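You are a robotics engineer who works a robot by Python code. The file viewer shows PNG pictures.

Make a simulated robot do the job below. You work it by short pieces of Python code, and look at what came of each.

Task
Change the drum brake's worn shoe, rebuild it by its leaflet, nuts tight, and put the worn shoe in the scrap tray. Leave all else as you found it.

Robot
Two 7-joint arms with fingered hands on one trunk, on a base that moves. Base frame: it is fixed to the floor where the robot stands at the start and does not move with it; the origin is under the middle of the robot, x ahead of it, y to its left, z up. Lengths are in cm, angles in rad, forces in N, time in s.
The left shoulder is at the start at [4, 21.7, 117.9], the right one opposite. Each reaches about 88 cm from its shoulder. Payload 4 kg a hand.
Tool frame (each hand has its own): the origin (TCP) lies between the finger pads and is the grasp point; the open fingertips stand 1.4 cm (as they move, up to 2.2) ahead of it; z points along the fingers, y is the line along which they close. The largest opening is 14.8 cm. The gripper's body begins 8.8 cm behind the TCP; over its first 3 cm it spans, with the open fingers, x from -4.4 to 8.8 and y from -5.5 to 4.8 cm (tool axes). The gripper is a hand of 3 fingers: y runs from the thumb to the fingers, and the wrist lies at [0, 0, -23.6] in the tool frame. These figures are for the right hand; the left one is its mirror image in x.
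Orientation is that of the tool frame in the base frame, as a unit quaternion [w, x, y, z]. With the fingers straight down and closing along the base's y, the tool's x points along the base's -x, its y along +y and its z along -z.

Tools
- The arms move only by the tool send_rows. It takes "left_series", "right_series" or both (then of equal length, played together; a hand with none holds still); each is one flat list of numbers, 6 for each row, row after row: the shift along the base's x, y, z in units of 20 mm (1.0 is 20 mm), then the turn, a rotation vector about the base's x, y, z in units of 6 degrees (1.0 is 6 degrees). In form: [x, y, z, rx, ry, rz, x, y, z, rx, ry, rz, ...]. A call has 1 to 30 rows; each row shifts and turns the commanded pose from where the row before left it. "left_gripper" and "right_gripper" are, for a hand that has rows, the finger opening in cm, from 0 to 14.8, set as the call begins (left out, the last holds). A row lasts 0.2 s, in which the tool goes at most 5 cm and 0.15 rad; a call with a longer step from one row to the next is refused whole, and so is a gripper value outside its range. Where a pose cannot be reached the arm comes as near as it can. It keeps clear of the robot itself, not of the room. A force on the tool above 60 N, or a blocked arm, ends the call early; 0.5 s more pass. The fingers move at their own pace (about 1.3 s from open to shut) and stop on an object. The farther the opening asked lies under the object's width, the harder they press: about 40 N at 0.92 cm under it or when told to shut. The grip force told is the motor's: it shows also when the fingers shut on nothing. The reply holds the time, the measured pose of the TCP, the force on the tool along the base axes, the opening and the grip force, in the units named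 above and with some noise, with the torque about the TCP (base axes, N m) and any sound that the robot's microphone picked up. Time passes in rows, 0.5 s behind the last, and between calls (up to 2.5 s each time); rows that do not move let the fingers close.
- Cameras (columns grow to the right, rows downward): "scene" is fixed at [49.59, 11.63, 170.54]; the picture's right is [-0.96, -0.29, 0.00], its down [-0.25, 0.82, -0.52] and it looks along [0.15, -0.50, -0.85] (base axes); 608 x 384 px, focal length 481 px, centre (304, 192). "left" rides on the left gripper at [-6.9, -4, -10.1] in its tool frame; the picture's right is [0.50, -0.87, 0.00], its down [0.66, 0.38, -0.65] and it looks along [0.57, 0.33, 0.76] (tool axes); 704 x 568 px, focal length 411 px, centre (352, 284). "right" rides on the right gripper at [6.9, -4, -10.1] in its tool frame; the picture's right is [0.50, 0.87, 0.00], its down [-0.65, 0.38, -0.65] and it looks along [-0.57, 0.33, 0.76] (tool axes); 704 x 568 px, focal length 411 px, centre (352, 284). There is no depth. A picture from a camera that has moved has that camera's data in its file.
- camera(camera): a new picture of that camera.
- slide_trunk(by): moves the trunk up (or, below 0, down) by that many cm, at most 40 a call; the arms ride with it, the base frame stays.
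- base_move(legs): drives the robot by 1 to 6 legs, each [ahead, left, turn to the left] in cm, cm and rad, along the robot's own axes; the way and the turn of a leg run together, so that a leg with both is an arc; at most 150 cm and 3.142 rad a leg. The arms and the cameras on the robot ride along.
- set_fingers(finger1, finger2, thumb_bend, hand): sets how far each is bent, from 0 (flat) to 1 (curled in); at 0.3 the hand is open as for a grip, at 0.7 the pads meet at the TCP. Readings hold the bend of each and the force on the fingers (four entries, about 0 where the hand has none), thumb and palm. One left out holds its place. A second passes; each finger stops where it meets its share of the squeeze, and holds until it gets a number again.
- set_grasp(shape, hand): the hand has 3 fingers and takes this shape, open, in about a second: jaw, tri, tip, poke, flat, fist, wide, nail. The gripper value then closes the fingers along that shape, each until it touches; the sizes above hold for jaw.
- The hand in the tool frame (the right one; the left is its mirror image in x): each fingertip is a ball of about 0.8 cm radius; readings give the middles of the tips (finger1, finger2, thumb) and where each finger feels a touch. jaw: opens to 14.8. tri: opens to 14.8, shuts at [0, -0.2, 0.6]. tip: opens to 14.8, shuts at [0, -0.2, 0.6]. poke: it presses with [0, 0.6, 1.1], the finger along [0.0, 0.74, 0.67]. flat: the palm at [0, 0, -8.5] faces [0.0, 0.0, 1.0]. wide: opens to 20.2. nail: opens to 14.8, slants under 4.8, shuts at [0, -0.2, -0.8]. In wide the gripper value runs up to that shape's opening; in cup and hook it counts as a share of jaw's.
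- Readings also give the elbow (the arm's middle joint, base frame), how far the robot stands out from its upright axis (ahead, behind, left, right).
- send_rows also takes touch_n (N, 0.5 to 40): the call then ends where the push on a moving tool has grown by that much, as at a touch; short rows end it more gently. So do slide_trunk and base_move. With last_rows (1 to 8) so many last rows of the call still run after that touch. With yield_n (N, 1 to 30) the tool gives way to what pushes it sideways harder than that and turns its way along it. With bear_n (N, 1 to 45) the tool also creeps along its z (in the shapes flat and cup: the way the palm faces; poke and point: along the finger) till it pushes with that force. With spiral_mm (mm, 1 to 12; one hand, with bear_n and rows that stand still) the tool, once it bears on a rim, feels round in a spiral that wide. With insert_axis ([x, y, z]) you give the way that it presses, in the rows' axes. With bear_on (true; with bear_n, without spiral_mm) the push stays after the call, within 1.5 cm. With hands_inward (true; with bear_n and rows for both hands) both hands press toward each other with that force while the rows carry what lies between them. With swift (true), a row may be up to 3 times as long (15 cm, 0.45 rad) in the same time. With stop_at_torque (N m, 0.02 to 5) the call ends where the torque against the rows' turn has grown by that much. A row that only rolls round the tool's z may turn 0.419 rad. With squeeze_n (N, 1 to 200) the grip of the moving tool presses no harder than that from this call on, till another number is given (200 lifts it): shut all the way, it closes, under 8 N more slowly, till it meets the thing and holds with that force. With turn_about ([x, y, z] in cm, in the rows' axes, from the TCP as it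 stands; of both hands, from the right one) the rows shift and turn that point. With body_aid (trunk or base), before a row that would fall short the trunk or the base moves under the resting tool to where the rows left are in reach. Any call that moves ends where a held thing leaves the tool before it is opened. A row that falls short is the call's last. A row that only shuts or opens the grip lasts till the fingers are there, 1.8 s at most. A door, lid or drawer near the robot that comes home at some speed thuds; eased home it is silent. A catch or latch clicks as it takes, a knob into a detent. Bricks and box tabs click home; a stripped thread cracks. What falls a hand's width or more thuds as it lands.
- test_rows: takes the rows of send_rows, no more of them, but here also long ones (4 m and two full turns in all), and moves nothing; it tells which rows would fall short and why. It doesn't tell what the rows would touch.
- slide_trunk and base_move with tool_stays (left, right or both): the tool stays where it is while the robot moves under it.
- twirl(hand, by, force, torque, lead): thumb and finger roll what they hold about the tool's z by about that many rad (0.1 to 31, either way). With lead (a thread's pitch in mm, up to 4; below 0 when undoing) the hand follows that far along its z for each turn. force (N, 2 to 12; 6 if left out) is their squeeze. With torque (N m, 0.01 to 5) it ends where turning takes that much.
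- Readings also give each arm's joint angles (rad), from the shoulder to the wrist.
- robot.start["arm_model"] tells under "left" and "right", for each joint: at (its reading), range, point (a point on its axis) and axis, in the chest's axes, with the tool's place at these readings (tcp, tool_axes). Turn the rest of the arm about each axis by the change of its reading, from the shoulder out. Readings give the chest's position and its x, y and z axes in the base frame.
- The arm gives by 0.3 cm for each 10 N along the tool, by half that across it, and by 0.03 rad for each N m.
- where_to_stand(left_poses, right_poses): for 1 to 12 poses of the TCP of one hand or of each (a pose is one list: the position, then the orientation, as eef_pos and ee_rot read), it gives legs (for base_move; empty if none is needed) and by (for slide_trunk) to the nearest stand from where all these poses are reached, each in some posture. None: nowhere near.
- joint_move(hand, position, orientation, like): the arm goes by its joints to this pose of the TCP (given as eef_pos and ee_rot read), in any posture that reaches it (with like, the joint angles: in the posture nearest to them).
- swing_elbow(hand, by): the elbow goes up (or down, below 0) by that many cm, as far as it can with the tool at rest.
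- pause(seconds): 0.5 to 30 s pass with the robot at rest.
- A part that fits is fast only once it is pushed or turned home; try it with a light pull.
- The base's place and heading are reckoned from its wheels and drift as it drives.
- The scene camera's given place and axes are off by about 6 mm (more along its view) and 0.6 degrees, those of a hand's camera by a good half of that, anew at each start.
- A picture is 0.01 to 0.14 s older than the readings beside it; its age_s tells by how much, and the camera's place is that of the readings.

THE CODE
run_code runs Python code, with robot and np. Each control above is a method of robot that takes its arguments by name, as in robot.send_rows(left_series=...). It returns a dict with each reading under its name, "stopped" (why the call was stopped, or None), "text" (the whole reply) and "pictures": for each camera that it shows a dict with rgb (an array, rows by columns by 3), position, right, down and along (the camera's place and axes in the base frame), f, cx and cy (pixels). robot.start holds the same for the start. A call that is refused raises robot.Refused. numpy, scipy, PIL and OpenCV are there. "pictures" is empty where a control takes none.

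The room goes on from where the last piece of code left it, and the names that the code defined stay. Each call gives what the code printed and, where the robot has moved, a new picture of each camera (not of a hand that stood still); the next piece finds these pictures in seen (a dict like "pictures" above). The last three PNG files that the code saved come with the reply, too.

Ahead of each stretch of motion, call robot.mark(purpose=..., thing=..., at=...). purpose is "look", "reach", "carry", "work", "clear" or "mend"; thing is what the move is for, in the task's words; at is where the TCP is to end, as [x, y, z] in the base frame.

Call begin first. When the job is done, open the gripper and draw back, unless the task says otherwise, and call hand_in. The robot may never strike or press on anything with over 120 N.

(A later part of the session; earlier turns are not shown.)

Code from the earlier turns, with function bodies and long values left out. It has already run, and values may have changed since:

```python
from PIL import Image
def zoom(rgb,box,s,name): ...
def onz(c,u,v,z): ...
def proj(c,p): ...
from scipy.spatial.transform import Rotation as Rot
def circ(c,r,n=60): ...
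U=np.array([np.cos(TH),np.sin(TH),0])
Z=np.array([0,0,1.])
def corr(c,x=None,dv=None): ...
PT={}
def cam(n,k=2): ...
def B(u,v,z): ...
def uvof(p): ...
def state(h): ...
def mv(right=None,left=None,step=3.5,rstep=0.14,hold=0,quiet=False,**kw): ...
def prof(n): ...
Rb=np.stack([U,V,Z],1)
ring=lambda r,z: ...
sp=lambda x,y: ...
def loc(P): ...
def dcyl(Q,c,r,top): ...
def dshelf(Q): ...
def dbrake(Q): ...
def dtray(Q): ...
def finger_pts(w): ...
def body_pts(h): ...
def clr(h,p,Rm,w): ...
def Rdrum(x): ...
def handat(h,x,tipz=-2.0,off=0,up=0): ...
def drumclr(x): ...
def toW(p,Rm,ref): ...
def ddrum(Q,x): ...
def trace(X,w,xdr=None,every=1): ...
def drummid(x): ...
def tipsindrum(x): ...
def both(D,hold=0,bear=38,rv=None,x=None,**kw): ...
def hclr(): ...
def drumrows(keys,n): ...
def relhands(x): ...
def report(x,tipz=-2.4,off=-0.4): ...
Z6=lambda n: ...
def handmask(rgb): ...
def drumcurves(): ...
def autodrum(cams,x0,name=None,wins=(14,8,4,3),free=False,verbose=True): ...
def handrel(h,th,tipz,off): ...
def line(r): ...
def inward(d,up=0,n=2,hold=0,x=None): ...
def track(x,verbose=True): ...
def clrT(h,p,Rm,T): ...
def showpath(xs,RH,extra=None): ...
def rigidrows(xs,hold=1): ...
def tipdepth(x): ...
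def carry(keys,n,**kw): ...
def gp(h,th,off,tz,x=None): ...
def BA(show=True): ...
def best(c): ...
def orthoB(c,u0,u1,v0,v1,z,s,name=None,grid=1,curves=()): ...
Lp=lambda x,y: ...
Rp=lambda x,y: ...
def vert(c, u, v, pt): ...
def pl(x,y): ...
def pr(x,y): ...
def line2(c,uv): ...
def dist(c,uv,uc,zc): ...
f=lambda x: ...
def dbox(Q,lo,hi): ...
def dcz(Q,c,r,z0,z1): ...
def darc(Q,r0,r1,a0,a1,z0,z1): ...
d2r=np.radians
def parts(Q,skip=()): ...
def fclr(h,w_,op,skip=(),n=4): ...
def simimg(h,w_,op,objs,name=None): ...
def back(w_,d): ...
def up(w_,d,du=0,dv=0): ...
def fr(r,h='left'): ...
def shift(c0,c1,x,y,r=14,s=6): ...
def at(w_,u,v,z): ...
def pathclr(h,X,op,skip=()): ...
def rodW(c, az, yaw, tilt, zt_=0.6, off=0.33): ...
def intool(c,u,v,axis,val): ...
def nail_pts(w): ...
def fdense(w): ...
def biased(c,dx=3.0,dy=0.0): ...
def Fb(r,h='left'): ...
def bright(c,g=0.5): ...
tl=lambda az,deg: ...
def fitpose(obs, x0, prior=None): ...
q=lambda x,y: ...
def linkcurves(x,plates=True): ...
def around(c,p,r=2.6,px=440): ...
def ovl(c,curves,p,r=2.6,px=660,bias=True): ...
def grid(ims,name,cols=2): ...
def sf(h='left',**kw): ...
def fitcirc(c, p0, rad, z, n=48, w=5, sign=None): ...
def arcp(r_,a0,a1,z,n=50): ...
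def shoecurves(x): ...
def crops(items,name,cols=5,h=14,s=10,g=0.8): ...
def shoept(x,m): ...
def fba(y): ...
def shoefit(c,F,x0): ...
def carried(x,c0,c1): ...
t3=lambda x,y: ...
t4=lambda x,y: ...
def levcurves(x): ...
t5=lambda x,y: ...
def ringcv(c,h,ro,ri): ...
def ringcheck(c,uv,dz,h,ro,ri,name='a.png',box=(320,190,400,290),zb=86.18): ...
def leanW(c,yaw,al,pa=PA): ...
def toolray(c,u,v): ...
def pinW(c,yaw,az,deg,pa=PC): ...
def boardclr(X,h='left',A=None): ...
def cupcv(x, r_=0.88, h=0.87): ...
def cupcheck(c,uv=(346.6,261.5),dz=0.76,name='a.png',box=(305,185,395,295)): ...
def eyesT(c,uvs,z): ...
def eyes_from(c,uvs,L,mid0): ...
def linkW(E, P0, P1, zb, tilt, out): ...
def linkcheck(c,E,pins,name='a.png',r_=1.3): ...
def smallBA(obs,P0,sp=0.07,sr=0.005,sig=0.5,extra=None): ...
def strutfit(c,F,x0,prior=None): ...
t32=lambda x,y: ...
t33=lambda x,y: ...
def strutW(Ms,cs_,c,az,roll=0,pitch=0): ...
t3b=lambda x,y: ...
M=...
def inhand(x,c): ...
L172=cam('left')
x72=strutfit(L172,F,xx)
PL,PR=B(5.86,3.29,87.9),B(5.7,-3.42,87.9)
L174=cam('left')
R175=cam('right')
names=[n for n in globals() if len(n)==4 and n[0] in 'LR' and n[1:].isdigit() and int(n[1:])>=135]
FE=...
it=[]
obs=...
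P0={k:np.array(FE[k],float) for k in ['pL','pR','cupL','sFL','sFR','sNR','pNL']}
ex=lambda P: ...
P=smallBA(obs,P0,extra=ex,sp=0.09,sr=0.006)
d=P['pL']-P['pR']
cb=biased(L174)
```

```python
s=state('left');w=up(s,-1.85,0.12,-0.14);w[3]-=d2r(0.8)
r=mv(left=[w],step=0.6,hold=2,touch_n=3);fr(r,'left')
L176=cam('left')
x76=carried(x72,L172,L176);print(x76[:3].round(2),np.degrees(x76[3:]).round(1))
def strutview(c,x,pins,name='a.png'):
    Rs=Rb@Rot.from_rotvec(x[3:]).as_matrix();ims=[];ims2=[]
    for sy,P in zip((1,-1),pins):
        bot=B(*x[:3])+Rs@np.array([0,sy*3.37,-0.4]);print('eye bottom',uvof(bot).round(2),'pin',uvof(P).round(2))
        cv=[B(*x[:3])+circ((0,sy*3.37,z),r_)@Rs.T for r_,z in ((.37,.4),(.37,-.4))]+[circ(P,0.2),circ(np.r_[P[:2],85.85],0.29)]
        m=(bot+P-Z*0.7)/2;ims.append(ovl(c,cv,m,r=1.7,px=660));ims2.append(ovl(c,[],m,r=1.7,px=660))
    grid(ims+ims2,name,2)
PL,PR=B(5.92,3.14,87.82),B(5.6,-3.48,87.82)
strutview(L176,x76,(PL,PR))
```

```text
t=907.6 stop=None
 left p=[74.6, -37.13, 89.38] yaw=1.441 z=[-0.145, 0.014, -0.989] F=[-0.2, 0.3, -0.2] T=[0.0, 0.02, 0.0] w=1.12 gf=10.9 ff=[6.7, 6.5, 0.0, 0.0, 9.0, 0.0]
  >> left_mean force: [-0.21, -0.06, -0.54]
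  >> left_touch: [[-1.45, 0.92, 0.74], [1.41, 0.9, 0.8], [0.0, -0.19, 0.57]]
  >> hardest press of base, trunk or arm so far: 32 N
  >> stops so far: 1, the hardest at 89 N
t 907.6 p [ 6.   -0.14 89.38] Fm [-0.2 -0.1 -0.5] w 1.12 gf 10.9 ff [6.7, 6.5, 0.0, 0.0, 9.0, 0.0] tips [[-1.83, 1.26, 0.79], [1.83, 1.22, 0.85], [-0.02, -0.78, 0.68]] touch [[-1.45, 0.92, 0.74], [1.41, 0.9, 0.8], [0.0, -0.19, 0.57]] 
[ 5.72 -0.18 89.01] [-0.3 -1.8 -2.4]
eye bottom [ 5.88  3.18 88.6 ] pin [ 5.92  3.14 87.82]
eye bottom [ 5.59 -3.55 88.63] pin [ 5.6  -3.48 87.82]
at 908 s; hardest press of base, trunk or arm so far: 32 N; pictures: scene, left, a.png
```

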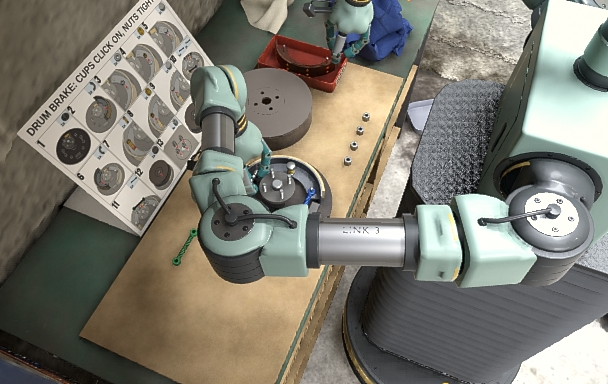

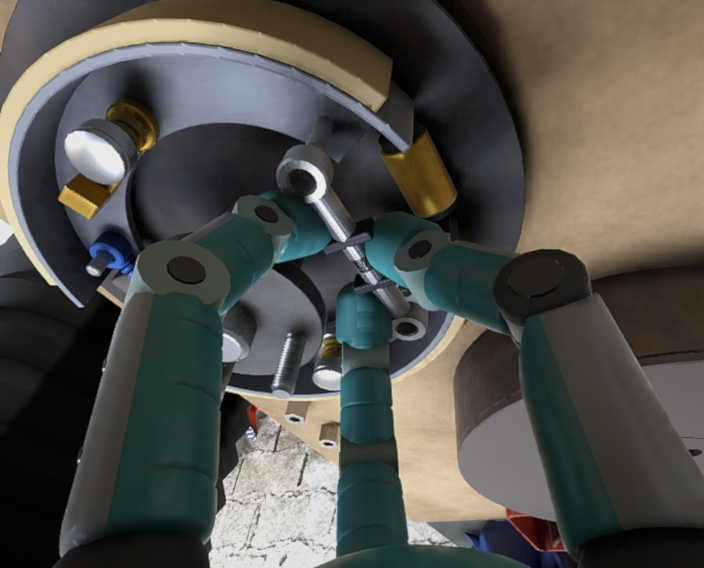

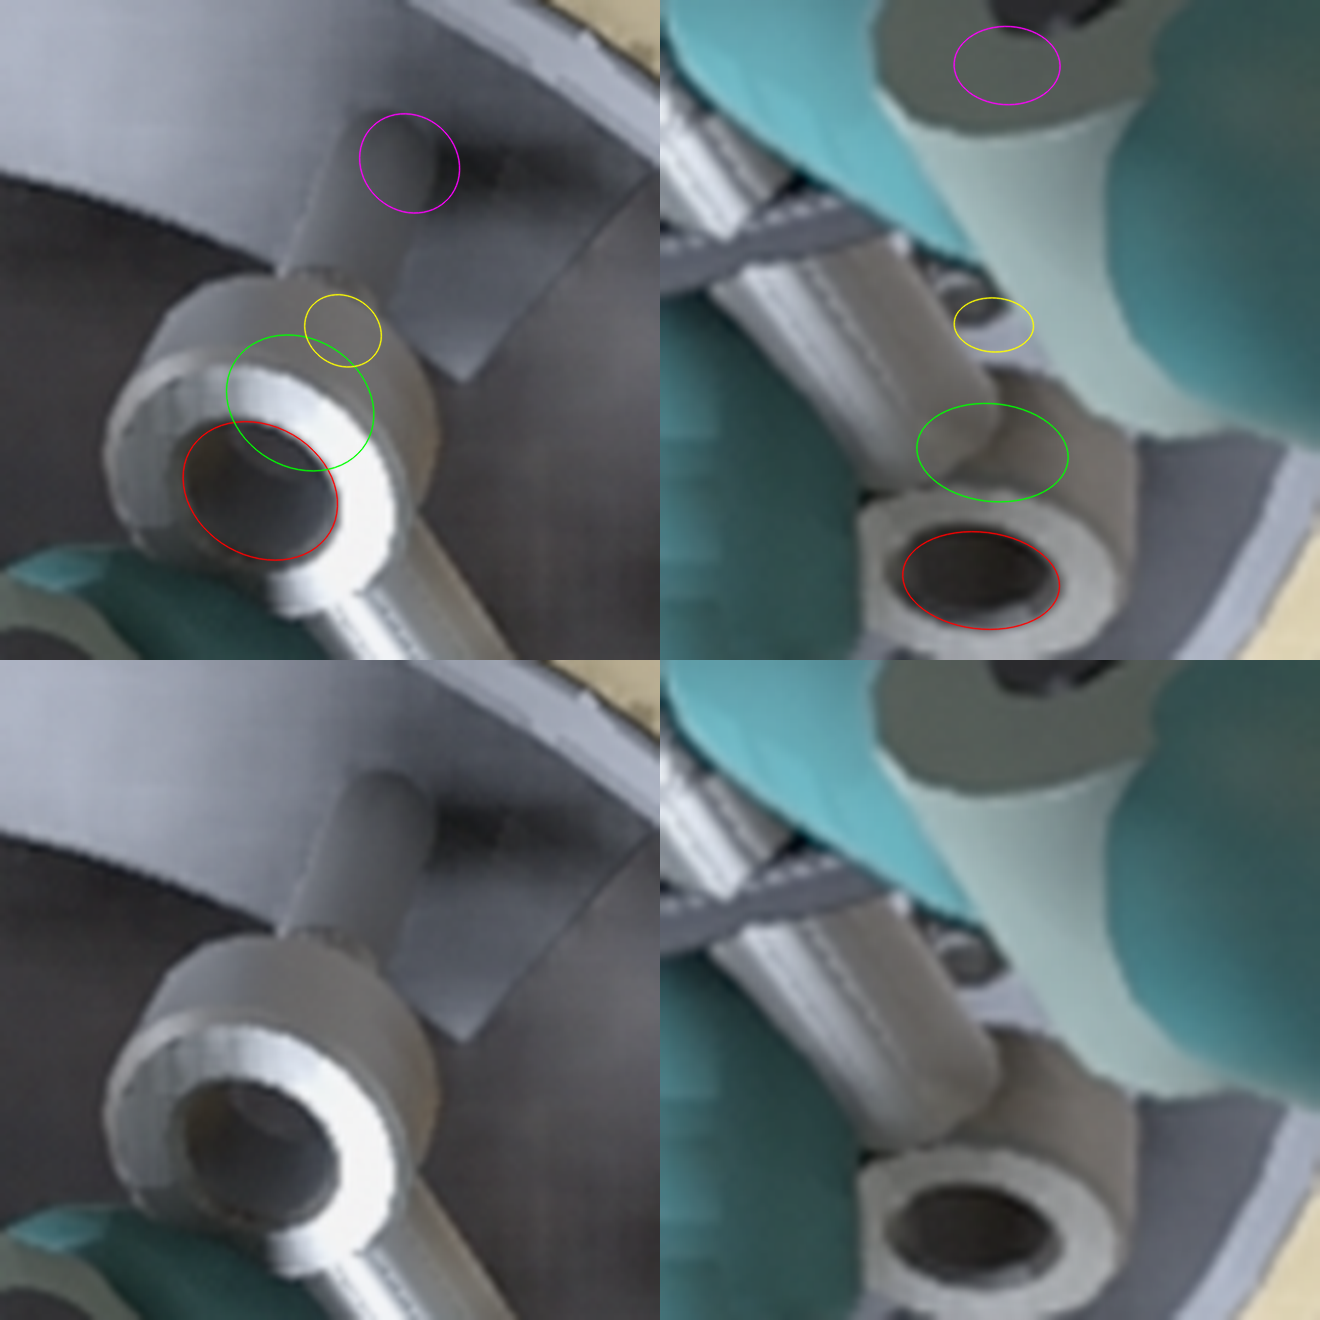

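```python
def pxoff(c,p,dpx,m,r_=1.7,px=660):
    cb=biased(c);z=(m-cb['position'])@cb['along'];k=int(411*r_/z);sc=px/(2*k)
    uv=proj(cb,p)+np.array(dpx)/sc;return uvof(onz(cb,*uv,p[2]))
Rs=Rb@Rot.from_rotvec(x76[3:]).as_matrix()
for sy,P,pb,dp,de in ((1,PL,85.85,(-23,0),(-4,5)),(-1,PR,87.82,(-23,-23),(-7,-5))):
    bot=B(*x76[:3])+Rs@np.array([0,sy*3.37,-0.4]);top=B(*x76[:3])+Rs@np.array([0,sy*3.37,0.4]);m=(bot+P-Z*0.7)/2
    pin=pxoff(L176,np.r_[P[:2],pb],dp,m);eye=pxoff(L176,top,de,m)+(uvof(bot)-uvof(top))
    print(pin.round(2),eye.round(2),(pin-eye).round(2))
```

```text
[ 5.8   3.21 85.85] [ 5.84  3.17 88.6 ] [-0.04  0.03 -2.75]
[ 5.57 -3.28 87.82] [ 5.58 -3.5  88.63] [-0.    0.22 -0.81]
at 908 s; hardest press of base, trunk or arm so far: 32 N; pictures: none, as the robot has not moved
```

```python
s=state('left');w1=up(s,-0.55,-0.03,0.11);w2=up(w1,-0.75)
robot.mark(purpose='carry',thing='adjuster strut',at=[float(a) for a in up(w1,-1.3)[:3]])
r=mv(left=[w1,w2],step=0.17,hold=2,touch_n=2);fr(r,'left')
L177=cam('left')
x77=carried(x72,L172,L177);print(x77[:3].round(2),np.degrees(x77[3:]).round(1))
PL,PR=B(5.8,3.21,87.8),B(5.55,-3.33,87.8)
strutview(L177,x77,(PL,PR))
```

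```text
t=910.1 stop=stopped in row 10 (left hand): the force on the tool changed by as much as was asked; the commanded pose now lies on the row's line, as far along as the tool got
 left p=[74.63, -37.05, 88.42] yaw=1.440 z=[-0.145, 0.011, -0.989] F=[-0.3, -0.8, 0.0] T=[-0.01, -0.01, -0.03] w=1.13 gf=11.7 ff=[6.6, 7.2, 0.0, 0.1, 9.3, 0.0]
  >> left_touch: [[-1.57, 0.9, 0.71], [1.52, 0.89, 0.68], [-0.02, -0.11, 0.61]]
  >> hardest press of base, trunk or arm so far: 32 N
  >> stops so far: 1, the hardest at 89 N
t 910.1 p [ 6.03 -0.06 88.42] Fm [-0.2 -0.8  0. ] w 1.13 gf 11.7 ff [6.6, 7.2, 0.0, 0.1, 9.3, 0.0] tips [[-1.83, 1.26, 0.79], [1.83, 1.24, 0.87], [0.01, -0.75, 0.51]] touch [[-1.57, 0.9, 0.71], [1.52, 0.89, 0.68], [-0.02, -0.11, 0.61]] stopped in row 10 (left hand): the force on the tool changed by as much as was asked; the commanded pose now lies on the row's line, as far along as the tool got
[ 5.81 -0.04 88.03] [-0.3 -1.8 -2.5]
eye bottom [ 5.98  3.33 87.61] pin [ 5.8   3.21 87.8 ]
eye bottom [ 5.68 -3.41 87.64] pin [ 5.55 -3.33 87.8 ]
at 910 s; hardest press of base, trunk or arm so far: 32 N; pictures: scene, left, a.png
```

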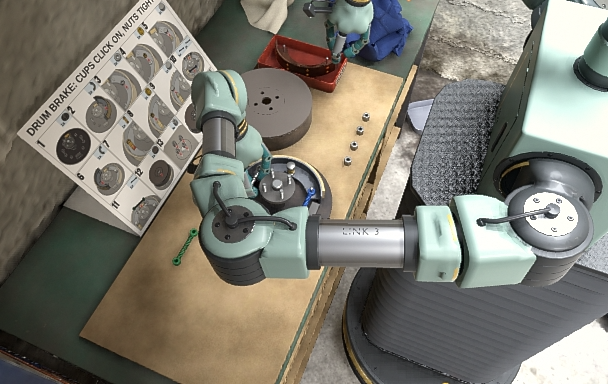

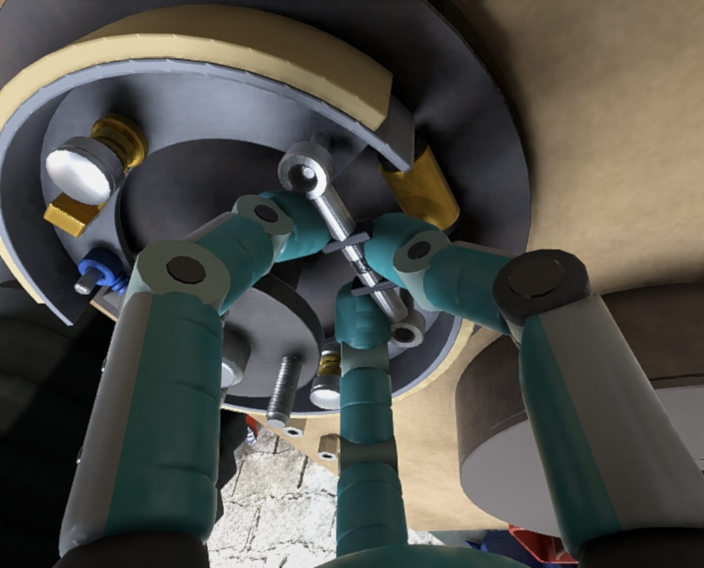

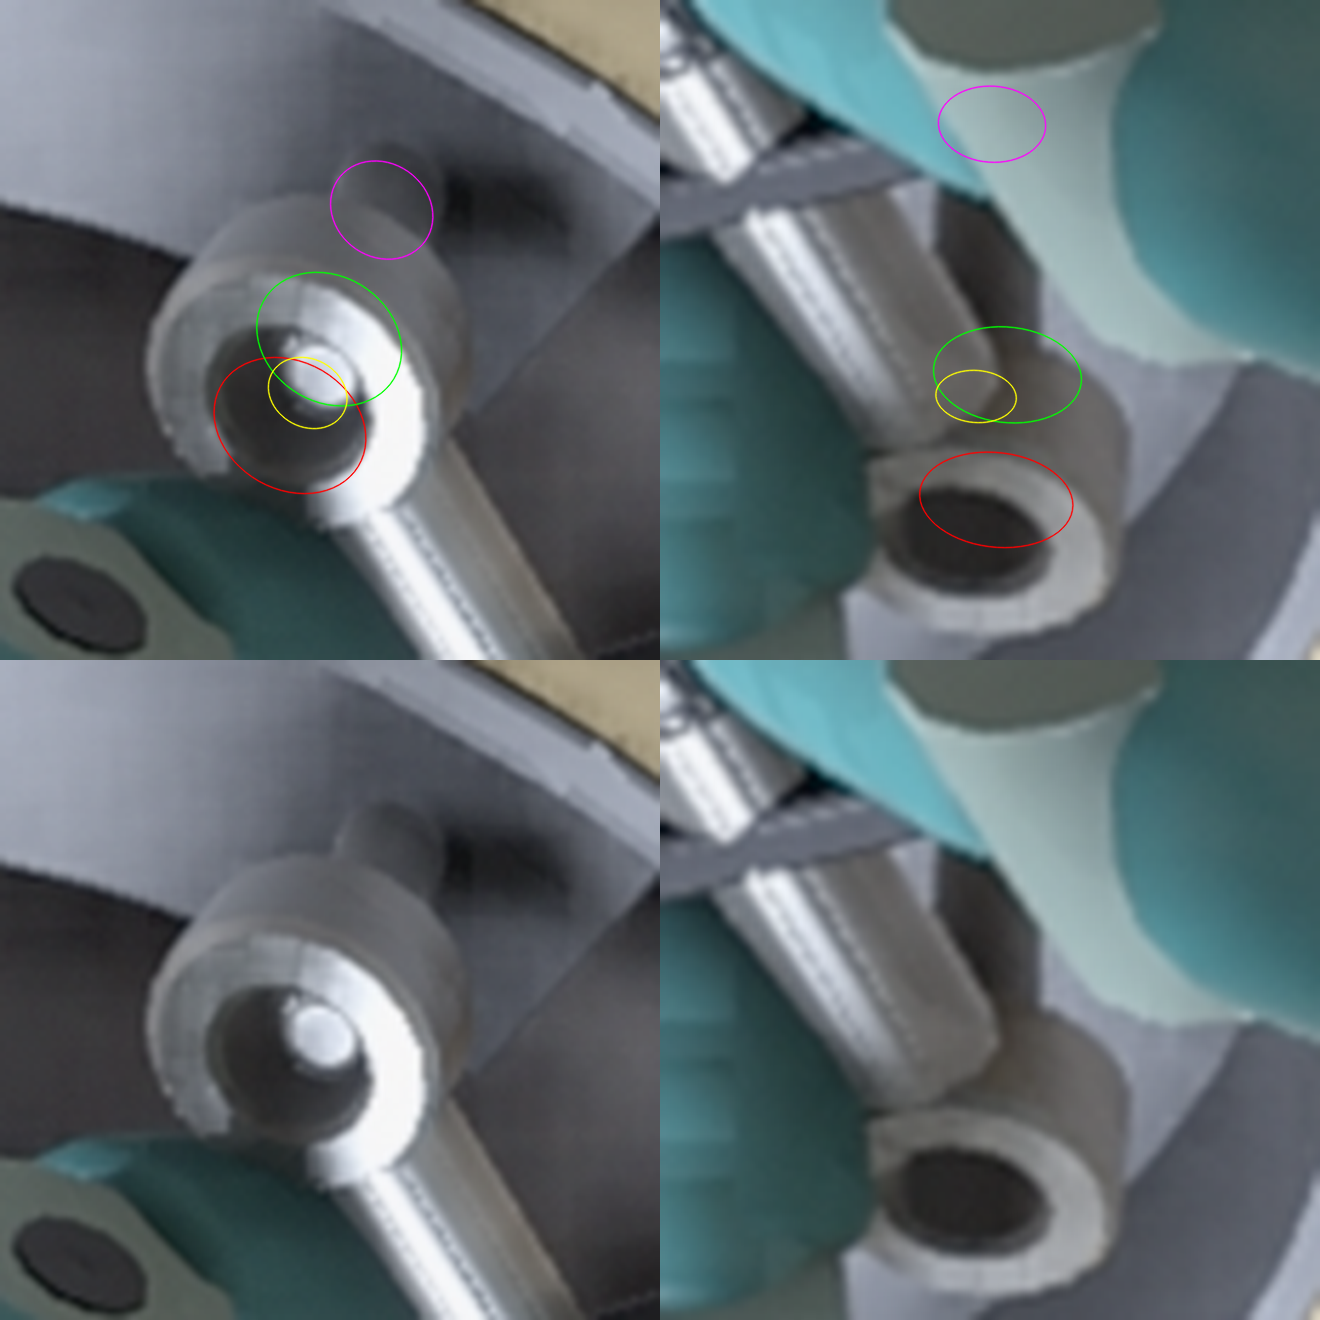

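```python
def strutcrops(c,x,name='a.png'):
    cb=biased(c);Rs=Rb@Rot.from_rotvec(x[3:]).as_matrix()
    it=[(k,c,proj(cb,B(*x[:3])+Rs@np.array(M[k]))) for k in M];crops(it,name,cols=5,h=18,s=8)
xx=x77.copy();xx[3]-=d2r(3);xx[4]-=d2r(6)
strutcrops(L177,xx)
zoom(bright(L177,0.7)['rgb'],(260,120,460,360),5,'b.png')
```

```text
at 910 s; hardest press of base, trunk or arm so far: 32 N; pictures: a.png, b.png
```

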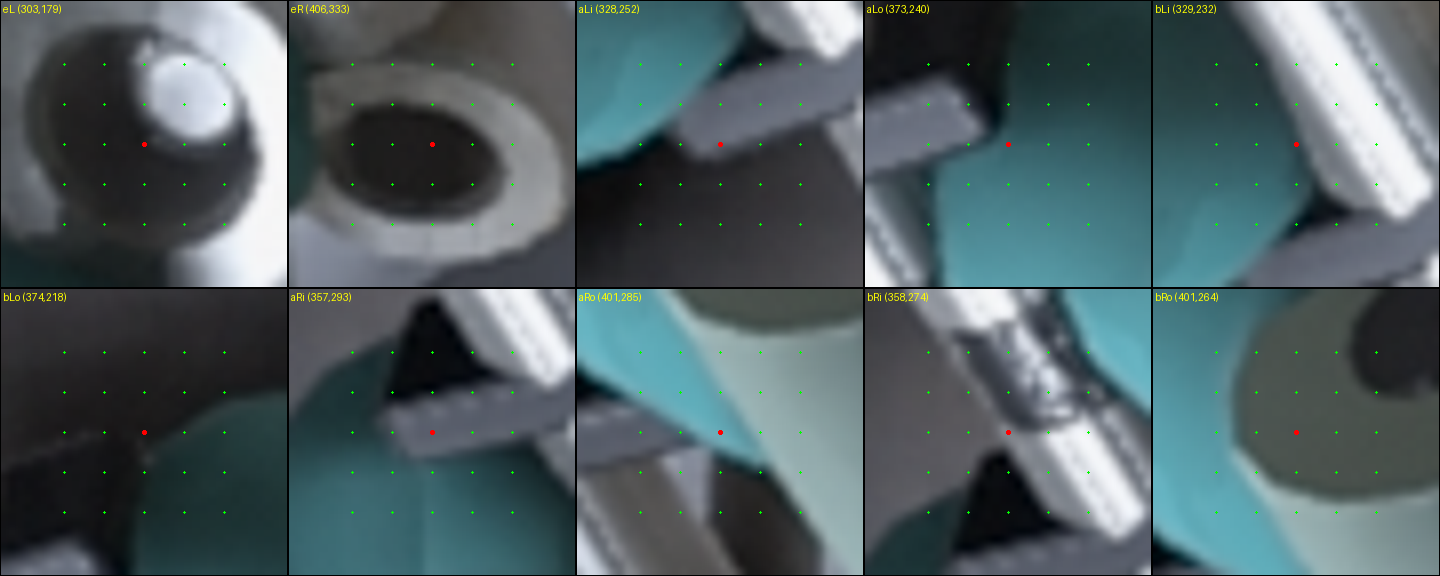

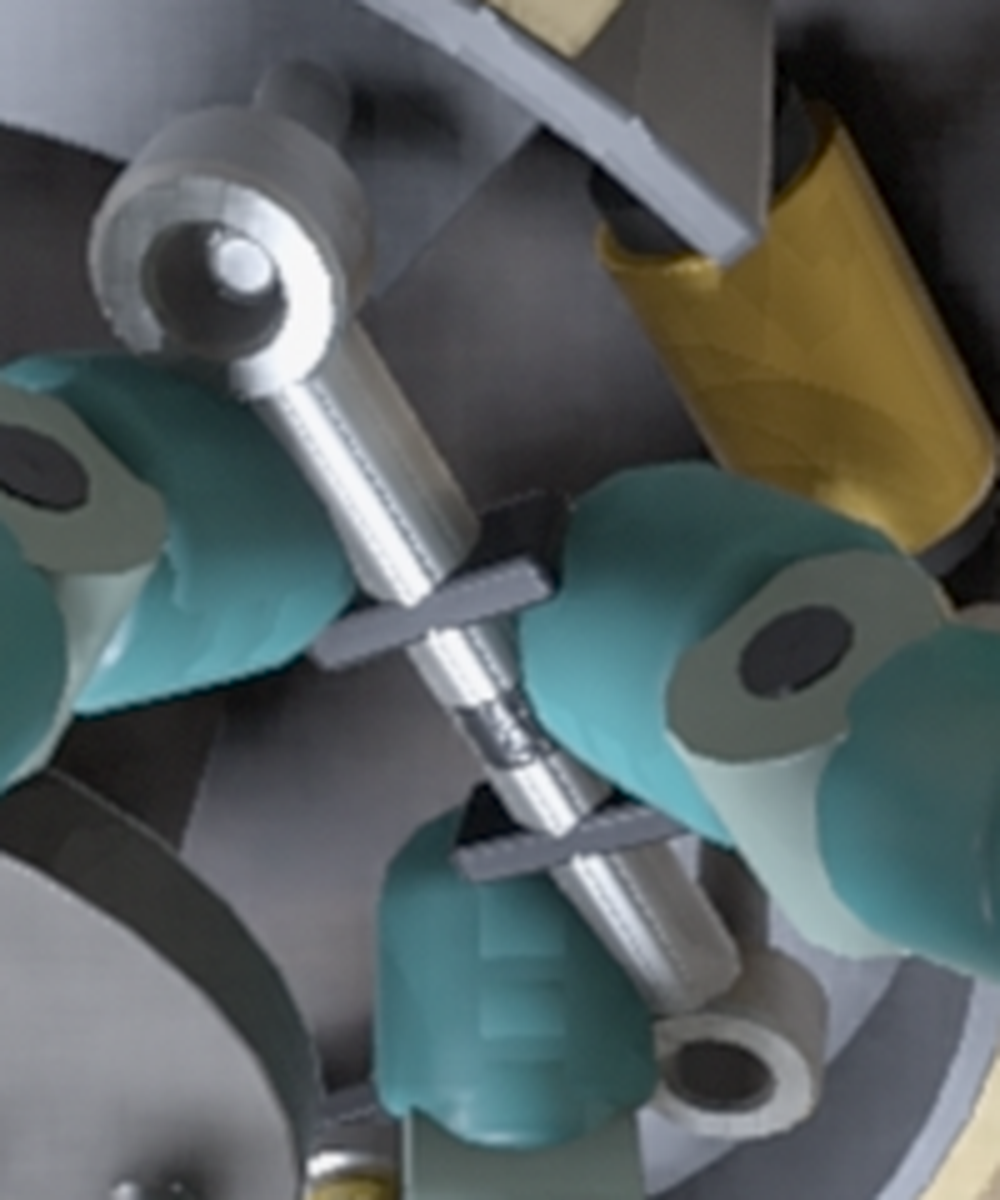

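```python
F=dict(eL=(302.8,178.3),eR=(403.8,335.3),aLi=(325.5,254.3),aLo=(370.6,238.8),bLo=(374,218.5),aRi=(354,296.5),bRi=(356.5,275.5))
x77=strutfit(L177,F,xx)
Ms7,cs7=inhand(x77,L177);print(Ms7.round(3),cs7.round(2))
cb=biased(L177)
print('pin L top',uvof(onz(cb,308.8,172.8,87.8)).round(2),'base',uvof(onz(cb,320,142.5,85.85)).round(2))
PL=onz(cb,308.8,172.8,87.8);PR=B(5.62,-3.33,87.8)
strutview(L177,x77,(PL,PR))
for z in (86.8,87.0,87.2): print(z,uvof(onz(cb,406.5,298,z)).round(2))
```

```text
strut [ 5.77 -0.02 88.08] [-4.4 -5.7 -2.9] [-0.2 -0.2  0.1  0.4  0.4 -1.2  1.4  0.9 -1.8  0.4  1.  -1.  -1.   0.7]
[[ 0.01 -1.   -0.07]
 [-0.97 -0.03  0.24]
 [-0.24  0.06 -0.97]] [-0.03  0.2   0.52]
pin L top [ 5.94  3.25 87.8 ] base [ 5.86  3.23 85.85]
eye bottom [ 5.99  3.3  87.43] pin [ 5.94  3.25 87.8 ]
eye bottom [ 5.62 -3.41 87.93] pin [ 5.62 -3.33 87.8 ]
86.8 [ 5.52 -3.41 86.8 ]
87.0 [ 5.63 -3.23 87.  ]
87.2 [ 5.73 -3.04 87.2 ]
at 910 s; hardest press of base, trunk or arm so far: 32 N; pictures: a.png
```

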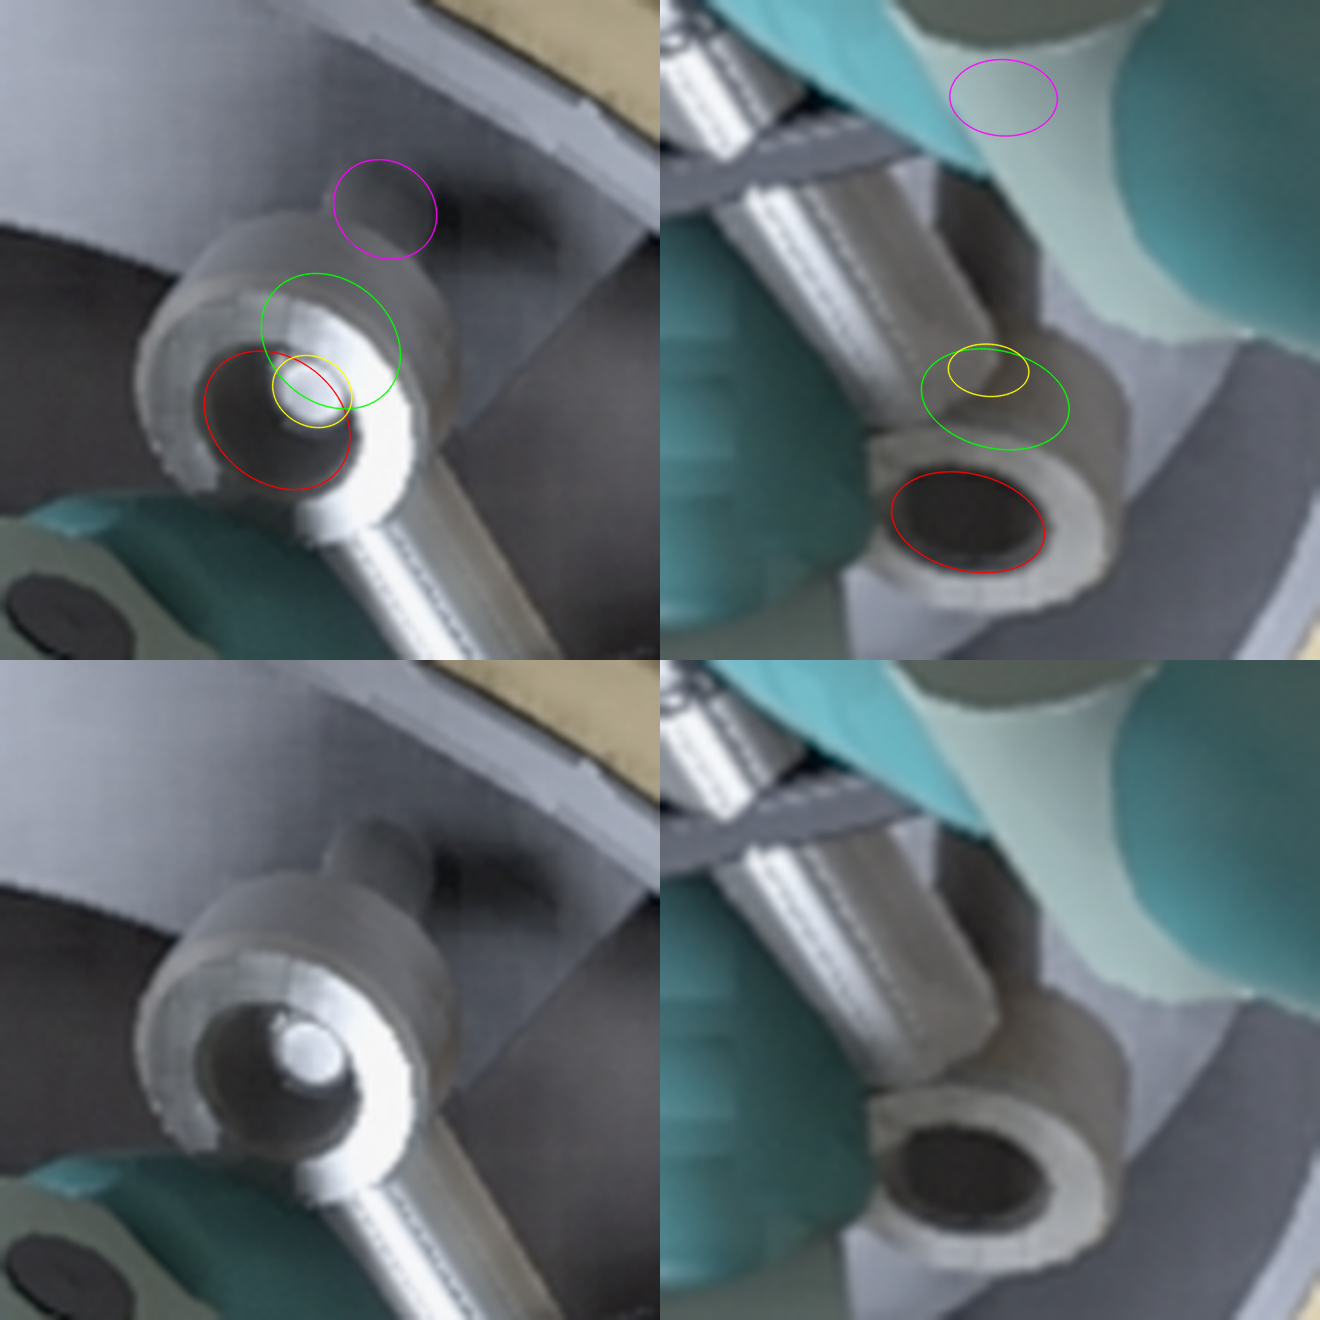

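```python
s=state('left');w1=up(s,0.0,0.05,0.24)
robot.mark(purpose='work',thing='adjuster strut',at=[float(a) for a in up(w1,-0.7)[:3]])
r=mv(left=[w1],step=0.08,hold=2);fr(r,'left')
L178=cam('left')
x78=carried(x77,L177,L178);print(x78[:3].round(2),np.degrees(x78[3:]).round(1))
strutview(L178,x78,(PL,PR))
for nm,(x,y) in dict(cup=(85,172),wc=(420,190),stud=(281,405),pinbase=(322,141),rim=(385,130),eR=(404,335),eL=(303,178),webR=(440,345)).items(): print(nm,shift(L177,L178,x,y,r=10,s=12))
```

```text
t=912.1 stop=None
 left p=[74.87, -36.98, 88.39] yaw=1.440 z=[-0.145, 0.014, -0.989] F=[-0.3, 0.4, -0.5] T=[-0.01, -0.05, -0.04] w=1.17 gf=7.6 ff=[5.3, 5.2, 0.0, 0.1, 4.7, 0.0]
  >> left_mean force: [-1.13, -0.09, 0.01]
  >> left_touch: [[-1.39, 0.85, 0.79], [1.36, 0.85, 0.81], [-0.02, -0.34, 0.68]]
  >> hardest press of base, trunk or arm so far: 32 N
  >> stops so far: 1, the hardest at 89 N
t 912.1 p [ 6.26  0.03 88.39] Fm [-1.1 -0.2  0. ] w 1.17 gf 7.6 ff [5.3, 5.2, 0.0, 0.1, 4.7, 0.0] tips [[-1.82, 1.17, 0.79], [1.84, 1.06, 0.85], [0.02, -0.87, 0.69]] touch [[-1.39, 0.85, 0.79], [1.36, 0.85, 0.81], [-0.02, -0.34, 0.68]] 
[ 5.85  0.07 87.95] [-4.4 -5.8 -2.9]
eye bottom [ 6.07  3.39 87.3 ] pin [ 5.94  3.25 87.8 ]
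eye bottom [ 5.7  -3.32 87.8 ] pin [ 5.62 -3.33 87.8 ]
cup (np.float64(2.25), np.float64(6.25), 0.997)
wc (np.float64(-0.25), np.float64(-4.75), 0.854)
stud (np.float64(1.75), np.float64(4.75), 0.98)
pinbase (np.float64(6.0), np.float64(-1.25), 0.878)
rim (np.float64(0.25), np.float64(-1.75), 0.996)
eR (np.float64(5.5), np.float64(-3.5), 0.977)
eL (np.float64(2.25), np.float64(0.75), 0.956)
webR (np.float64(3.5), np.float64(3.0), 0.997)
at 912 s; hardest press of base, trunk or arm so far: 32 N; pictures: scene, a.png
```

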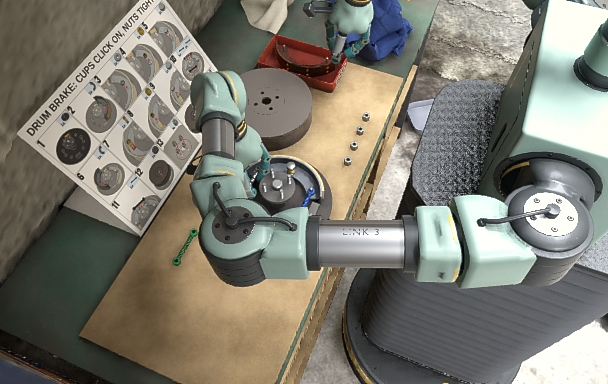

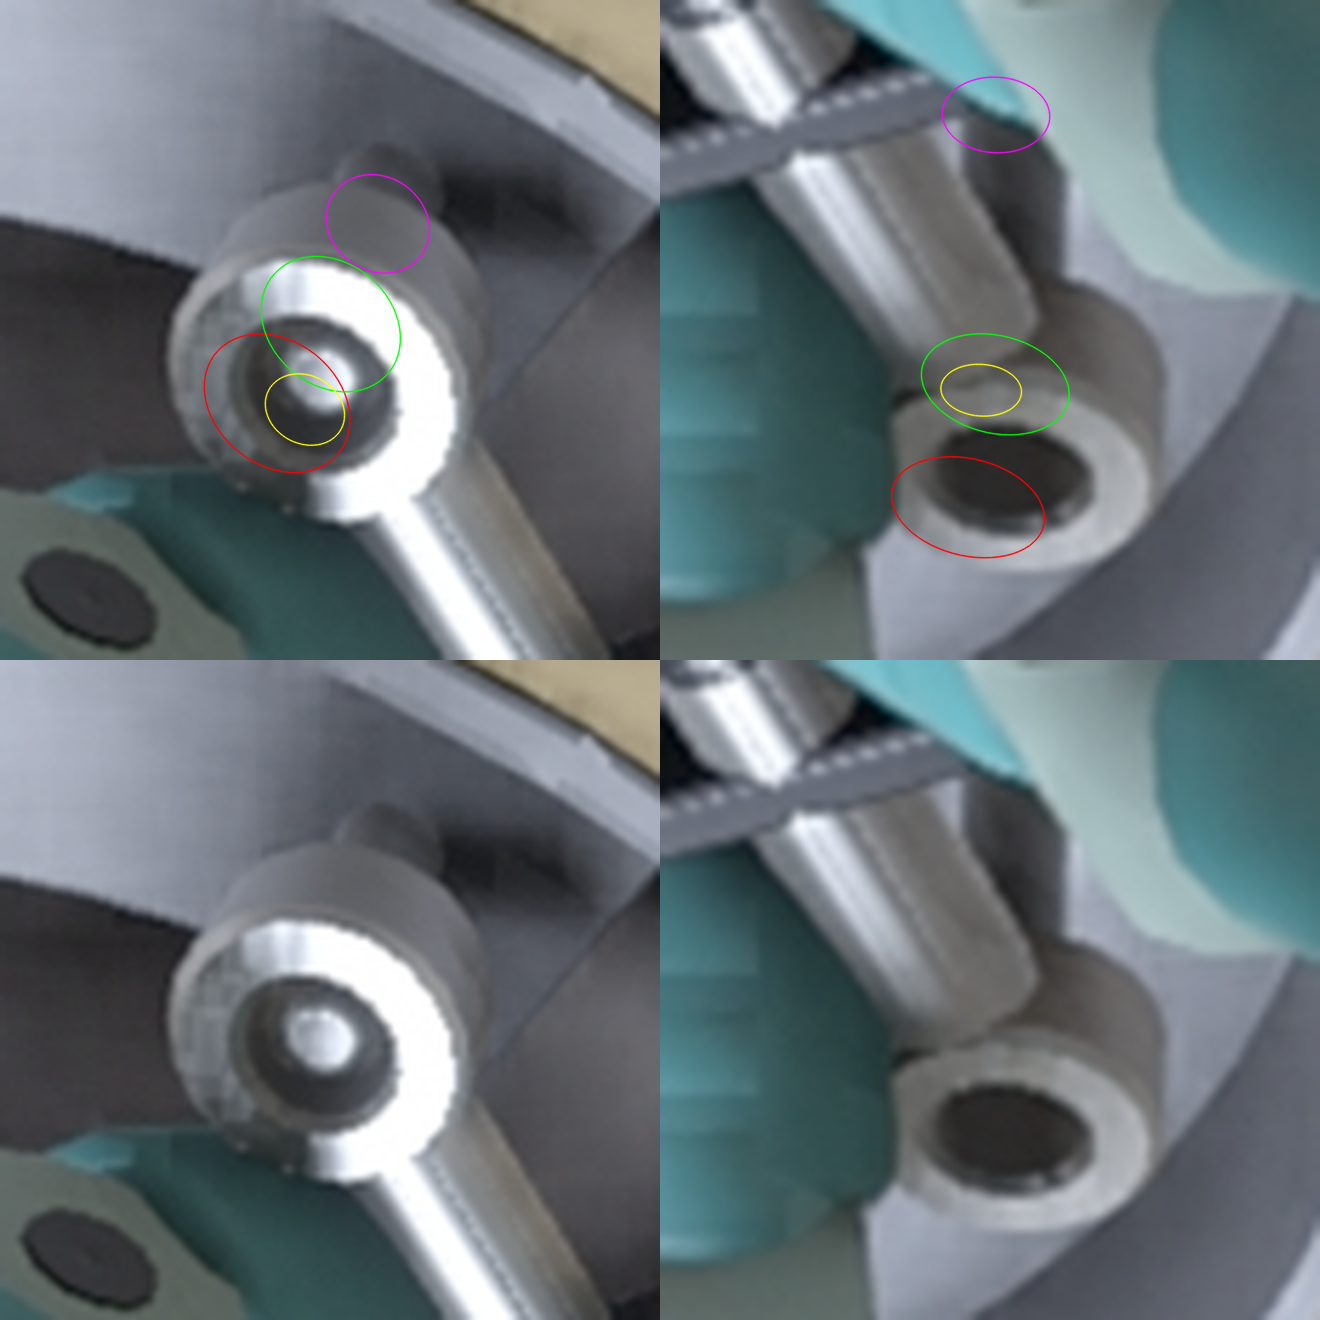

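```python
xx=x78.copy();xx[3]=d2r(-1);xx[4]=d2r(2);xx[0]+=0.1;xx[2]-=0.1
strutcrops(L178,xx)
zoom(bright(L178,0.7)['rgb'],(260,120,460,360),5,'b.png')
```

```text
at 912 s; hardest press of base, trunk or arm so far: 32 N; pictures: a.png, b.png
```

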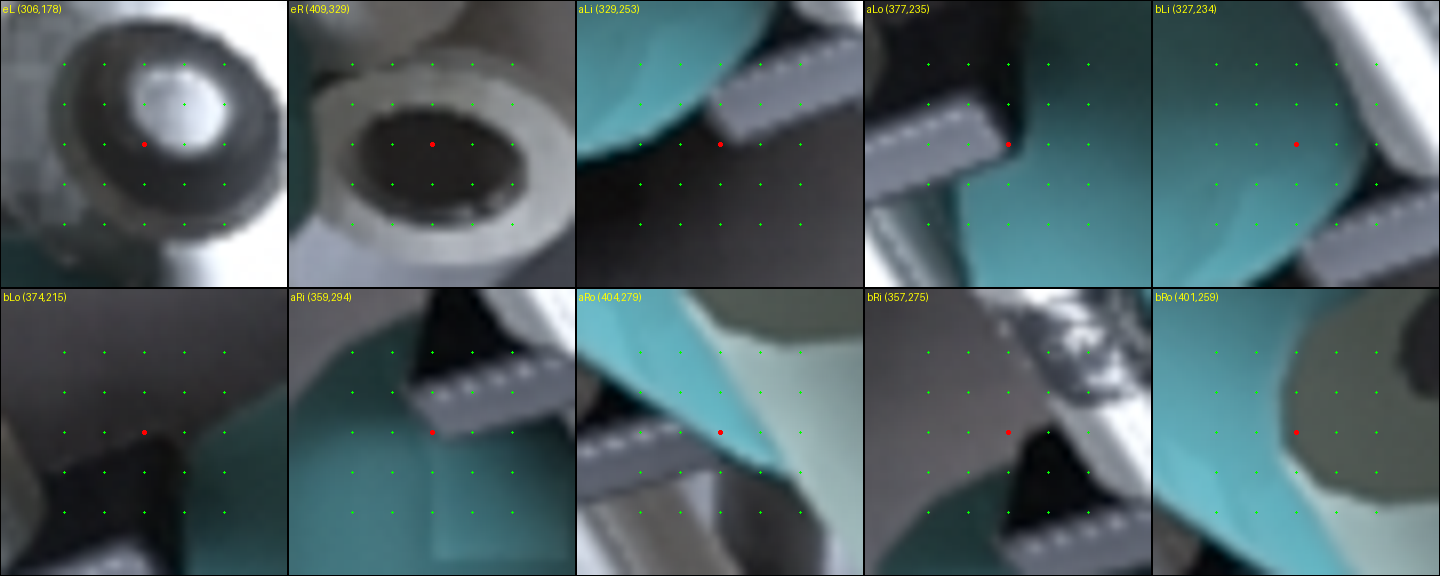

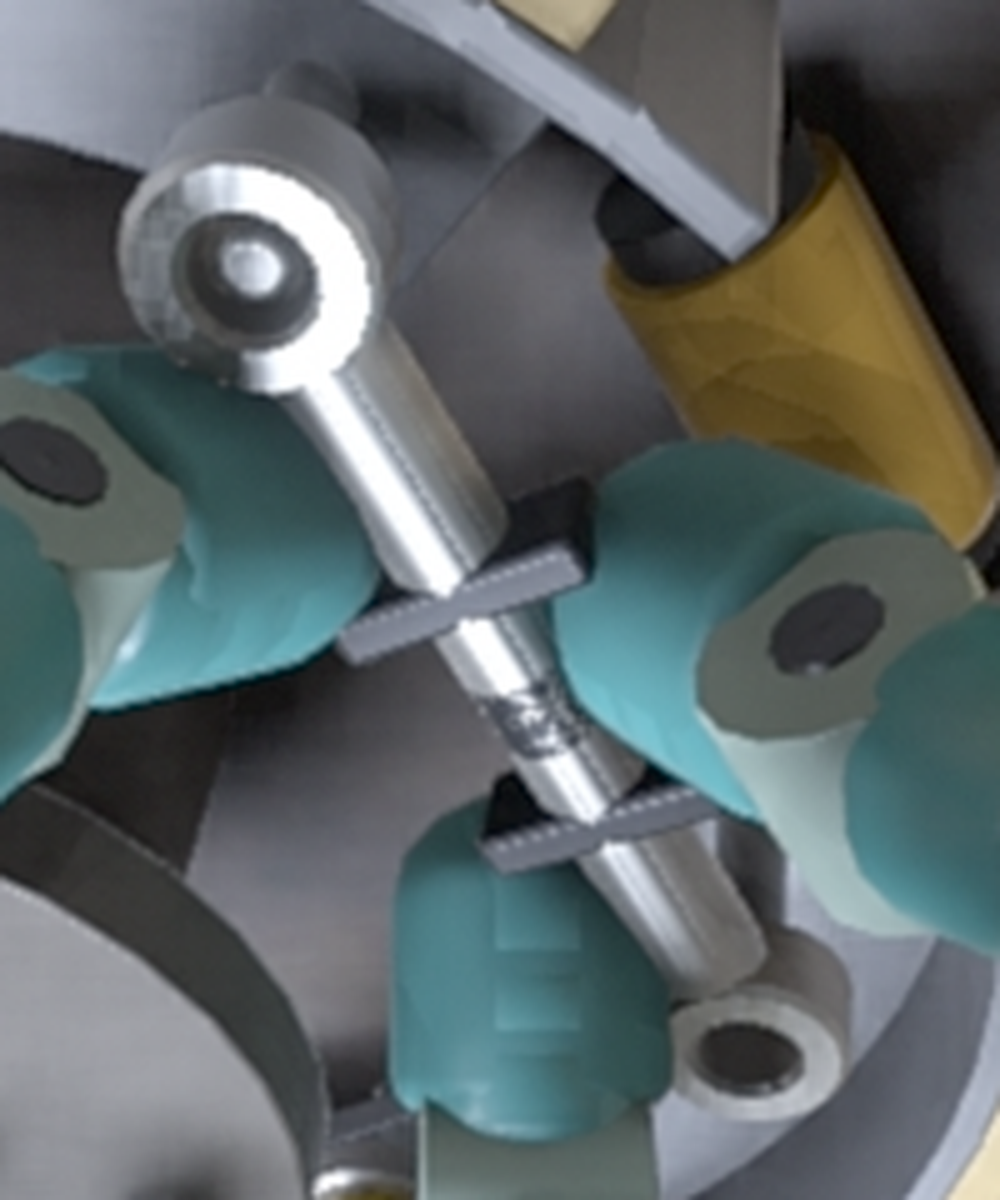

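```python
F=dict(eL=(309,176),eR=(409.2,331.3),aLi=(331,253.3),aLo=(377.6,235.7),bLo=(377,215),aRi=(360.6,295),bRi=(360,274.3))
x78=strutfit(L178,F,xx)
Ms8,cs8=inhand(x78,L178);print(Ms8.round(3),cs8.round(2))
cb=biased(L178)
print('pin L top',uvof(onz(cb,310.6,173.6,87.8)).round(2))
PL=onz(cb,310.6,173.6,87.8);PR=B(5.8,-3.3,87.8)
strutview(L178,x78,(PL,PR))
for z in (86.8,87.0,87.2): print(z,uvof(onz(cb,409.8,298,z)).round(2))
```

```text
strut [ 5.99  0.01 87.83] [-3.3 -1.  -2.8] [-0.3  0.4  0.6  0.4  0.2 -1.1  0.9  0.  -0.3  0.4 -0.2 -1.  -0.8  0.7]
[[ 0.01 -1.   -0.05]
 [-0.99 -0.02  0.16]
 [-0.16  0.05 -0.99]] [0.02 0.04 0.61]
pin L top [ 6.12  3.35 87.8 ]
eye bottom [ 6.16  3.35 87.24] pin [ 6.12  3.35 87.8 ]
eye bottom [ 5.83 -3.37 87.62] pin [ 5.8 -3.3 87.8]
86.8 [ 5.79 -3.26 86.8 ]
87.0 [ 5.89 -3.07 87.  ]
87.2 [ 6.   -2.88 87.2 ]
at 912 s; hardest press of base, trunk or arm so far: 32 N; pictures: a.png
```

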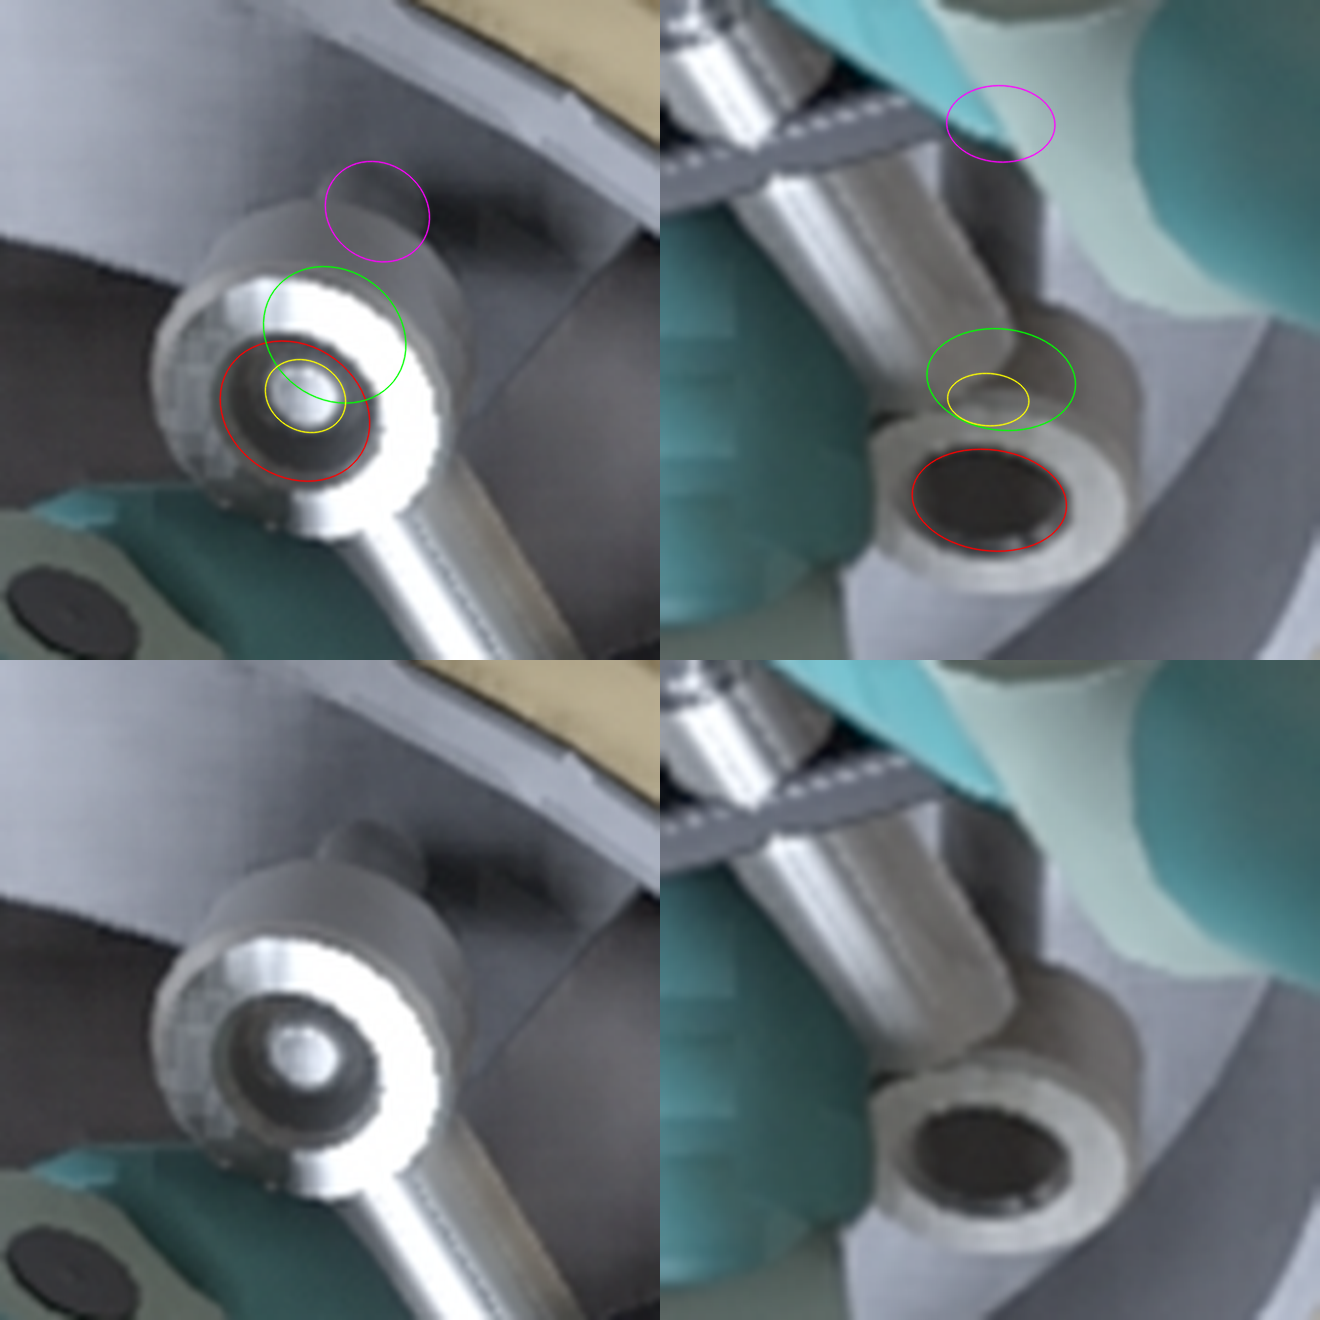

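```python
s=state('left');w1=up(s,-0.6,-0.05,-0.03);w1[4:]+=U*d2r(2.8)
r=mv(left=[w1],step=0.15,hold=2,touch_n=3.5);fr(r,'left')
L179=cam('left')
x79=carried(x78,L178,L179);print(x79[:3].round(2),np.degrees(x79[3:]).round(1))
strutview(L179,x79,(PL,PR))
```

```text
t=913.9 stop=None
 left p=[74.66, -36.88, 87.91] yaw=1.444 z=[-0.142, 0.056, -0.988] F=[-0.1, -0.1, 0.0] T=[-0.03, 0.01, -0.01] w=1.14 gf=8.9 ff=[5.6, 5.6, 0.0, 0.0, 6.8, 0.1]
  >> left_mean force: [1.0, -0.33, -0.7]
  >> left_touch: [[-1.33, 0.9, 0.79], [1.48, 0.89, 0.76], [-0.03, -0.15, 0.59]]
  >> hardest press of base, trunk or arm so far: 32 N
  >> stops so far: 1, the hardest at 89 N
t 913.9 p [ 6.04  0.11 87.91] Fm [ 1.  -0.2 -0.7] w 1.14 gf 8.9 ff [5.6, 5.6, 0.0, 0.0, 6.8, 0.1] tips [[-1.74, 1.21, 0.8], [1.83, 1.15, 0.85], [-0.02, -0.86, 0.54]] touch [[-1.33, 0.9, 0.79], [1.48, 0.89, 0.76], [-0.03, -0.15, 0.59]] 
[ 5.82  0.1  87.28] [-0.7 -0.8 -3. ]
eye bottom [ 6.    3.46 86.84] pin [ 6.12  3.35 87.8 ]
eye bottom [ 5.65 -3.27 86.92] pin [ 5.8 -3.3 87.8]
at 914 s; hardest press of base, trunk or arm so far: 32 N; pictures: scene, left, a.png
```

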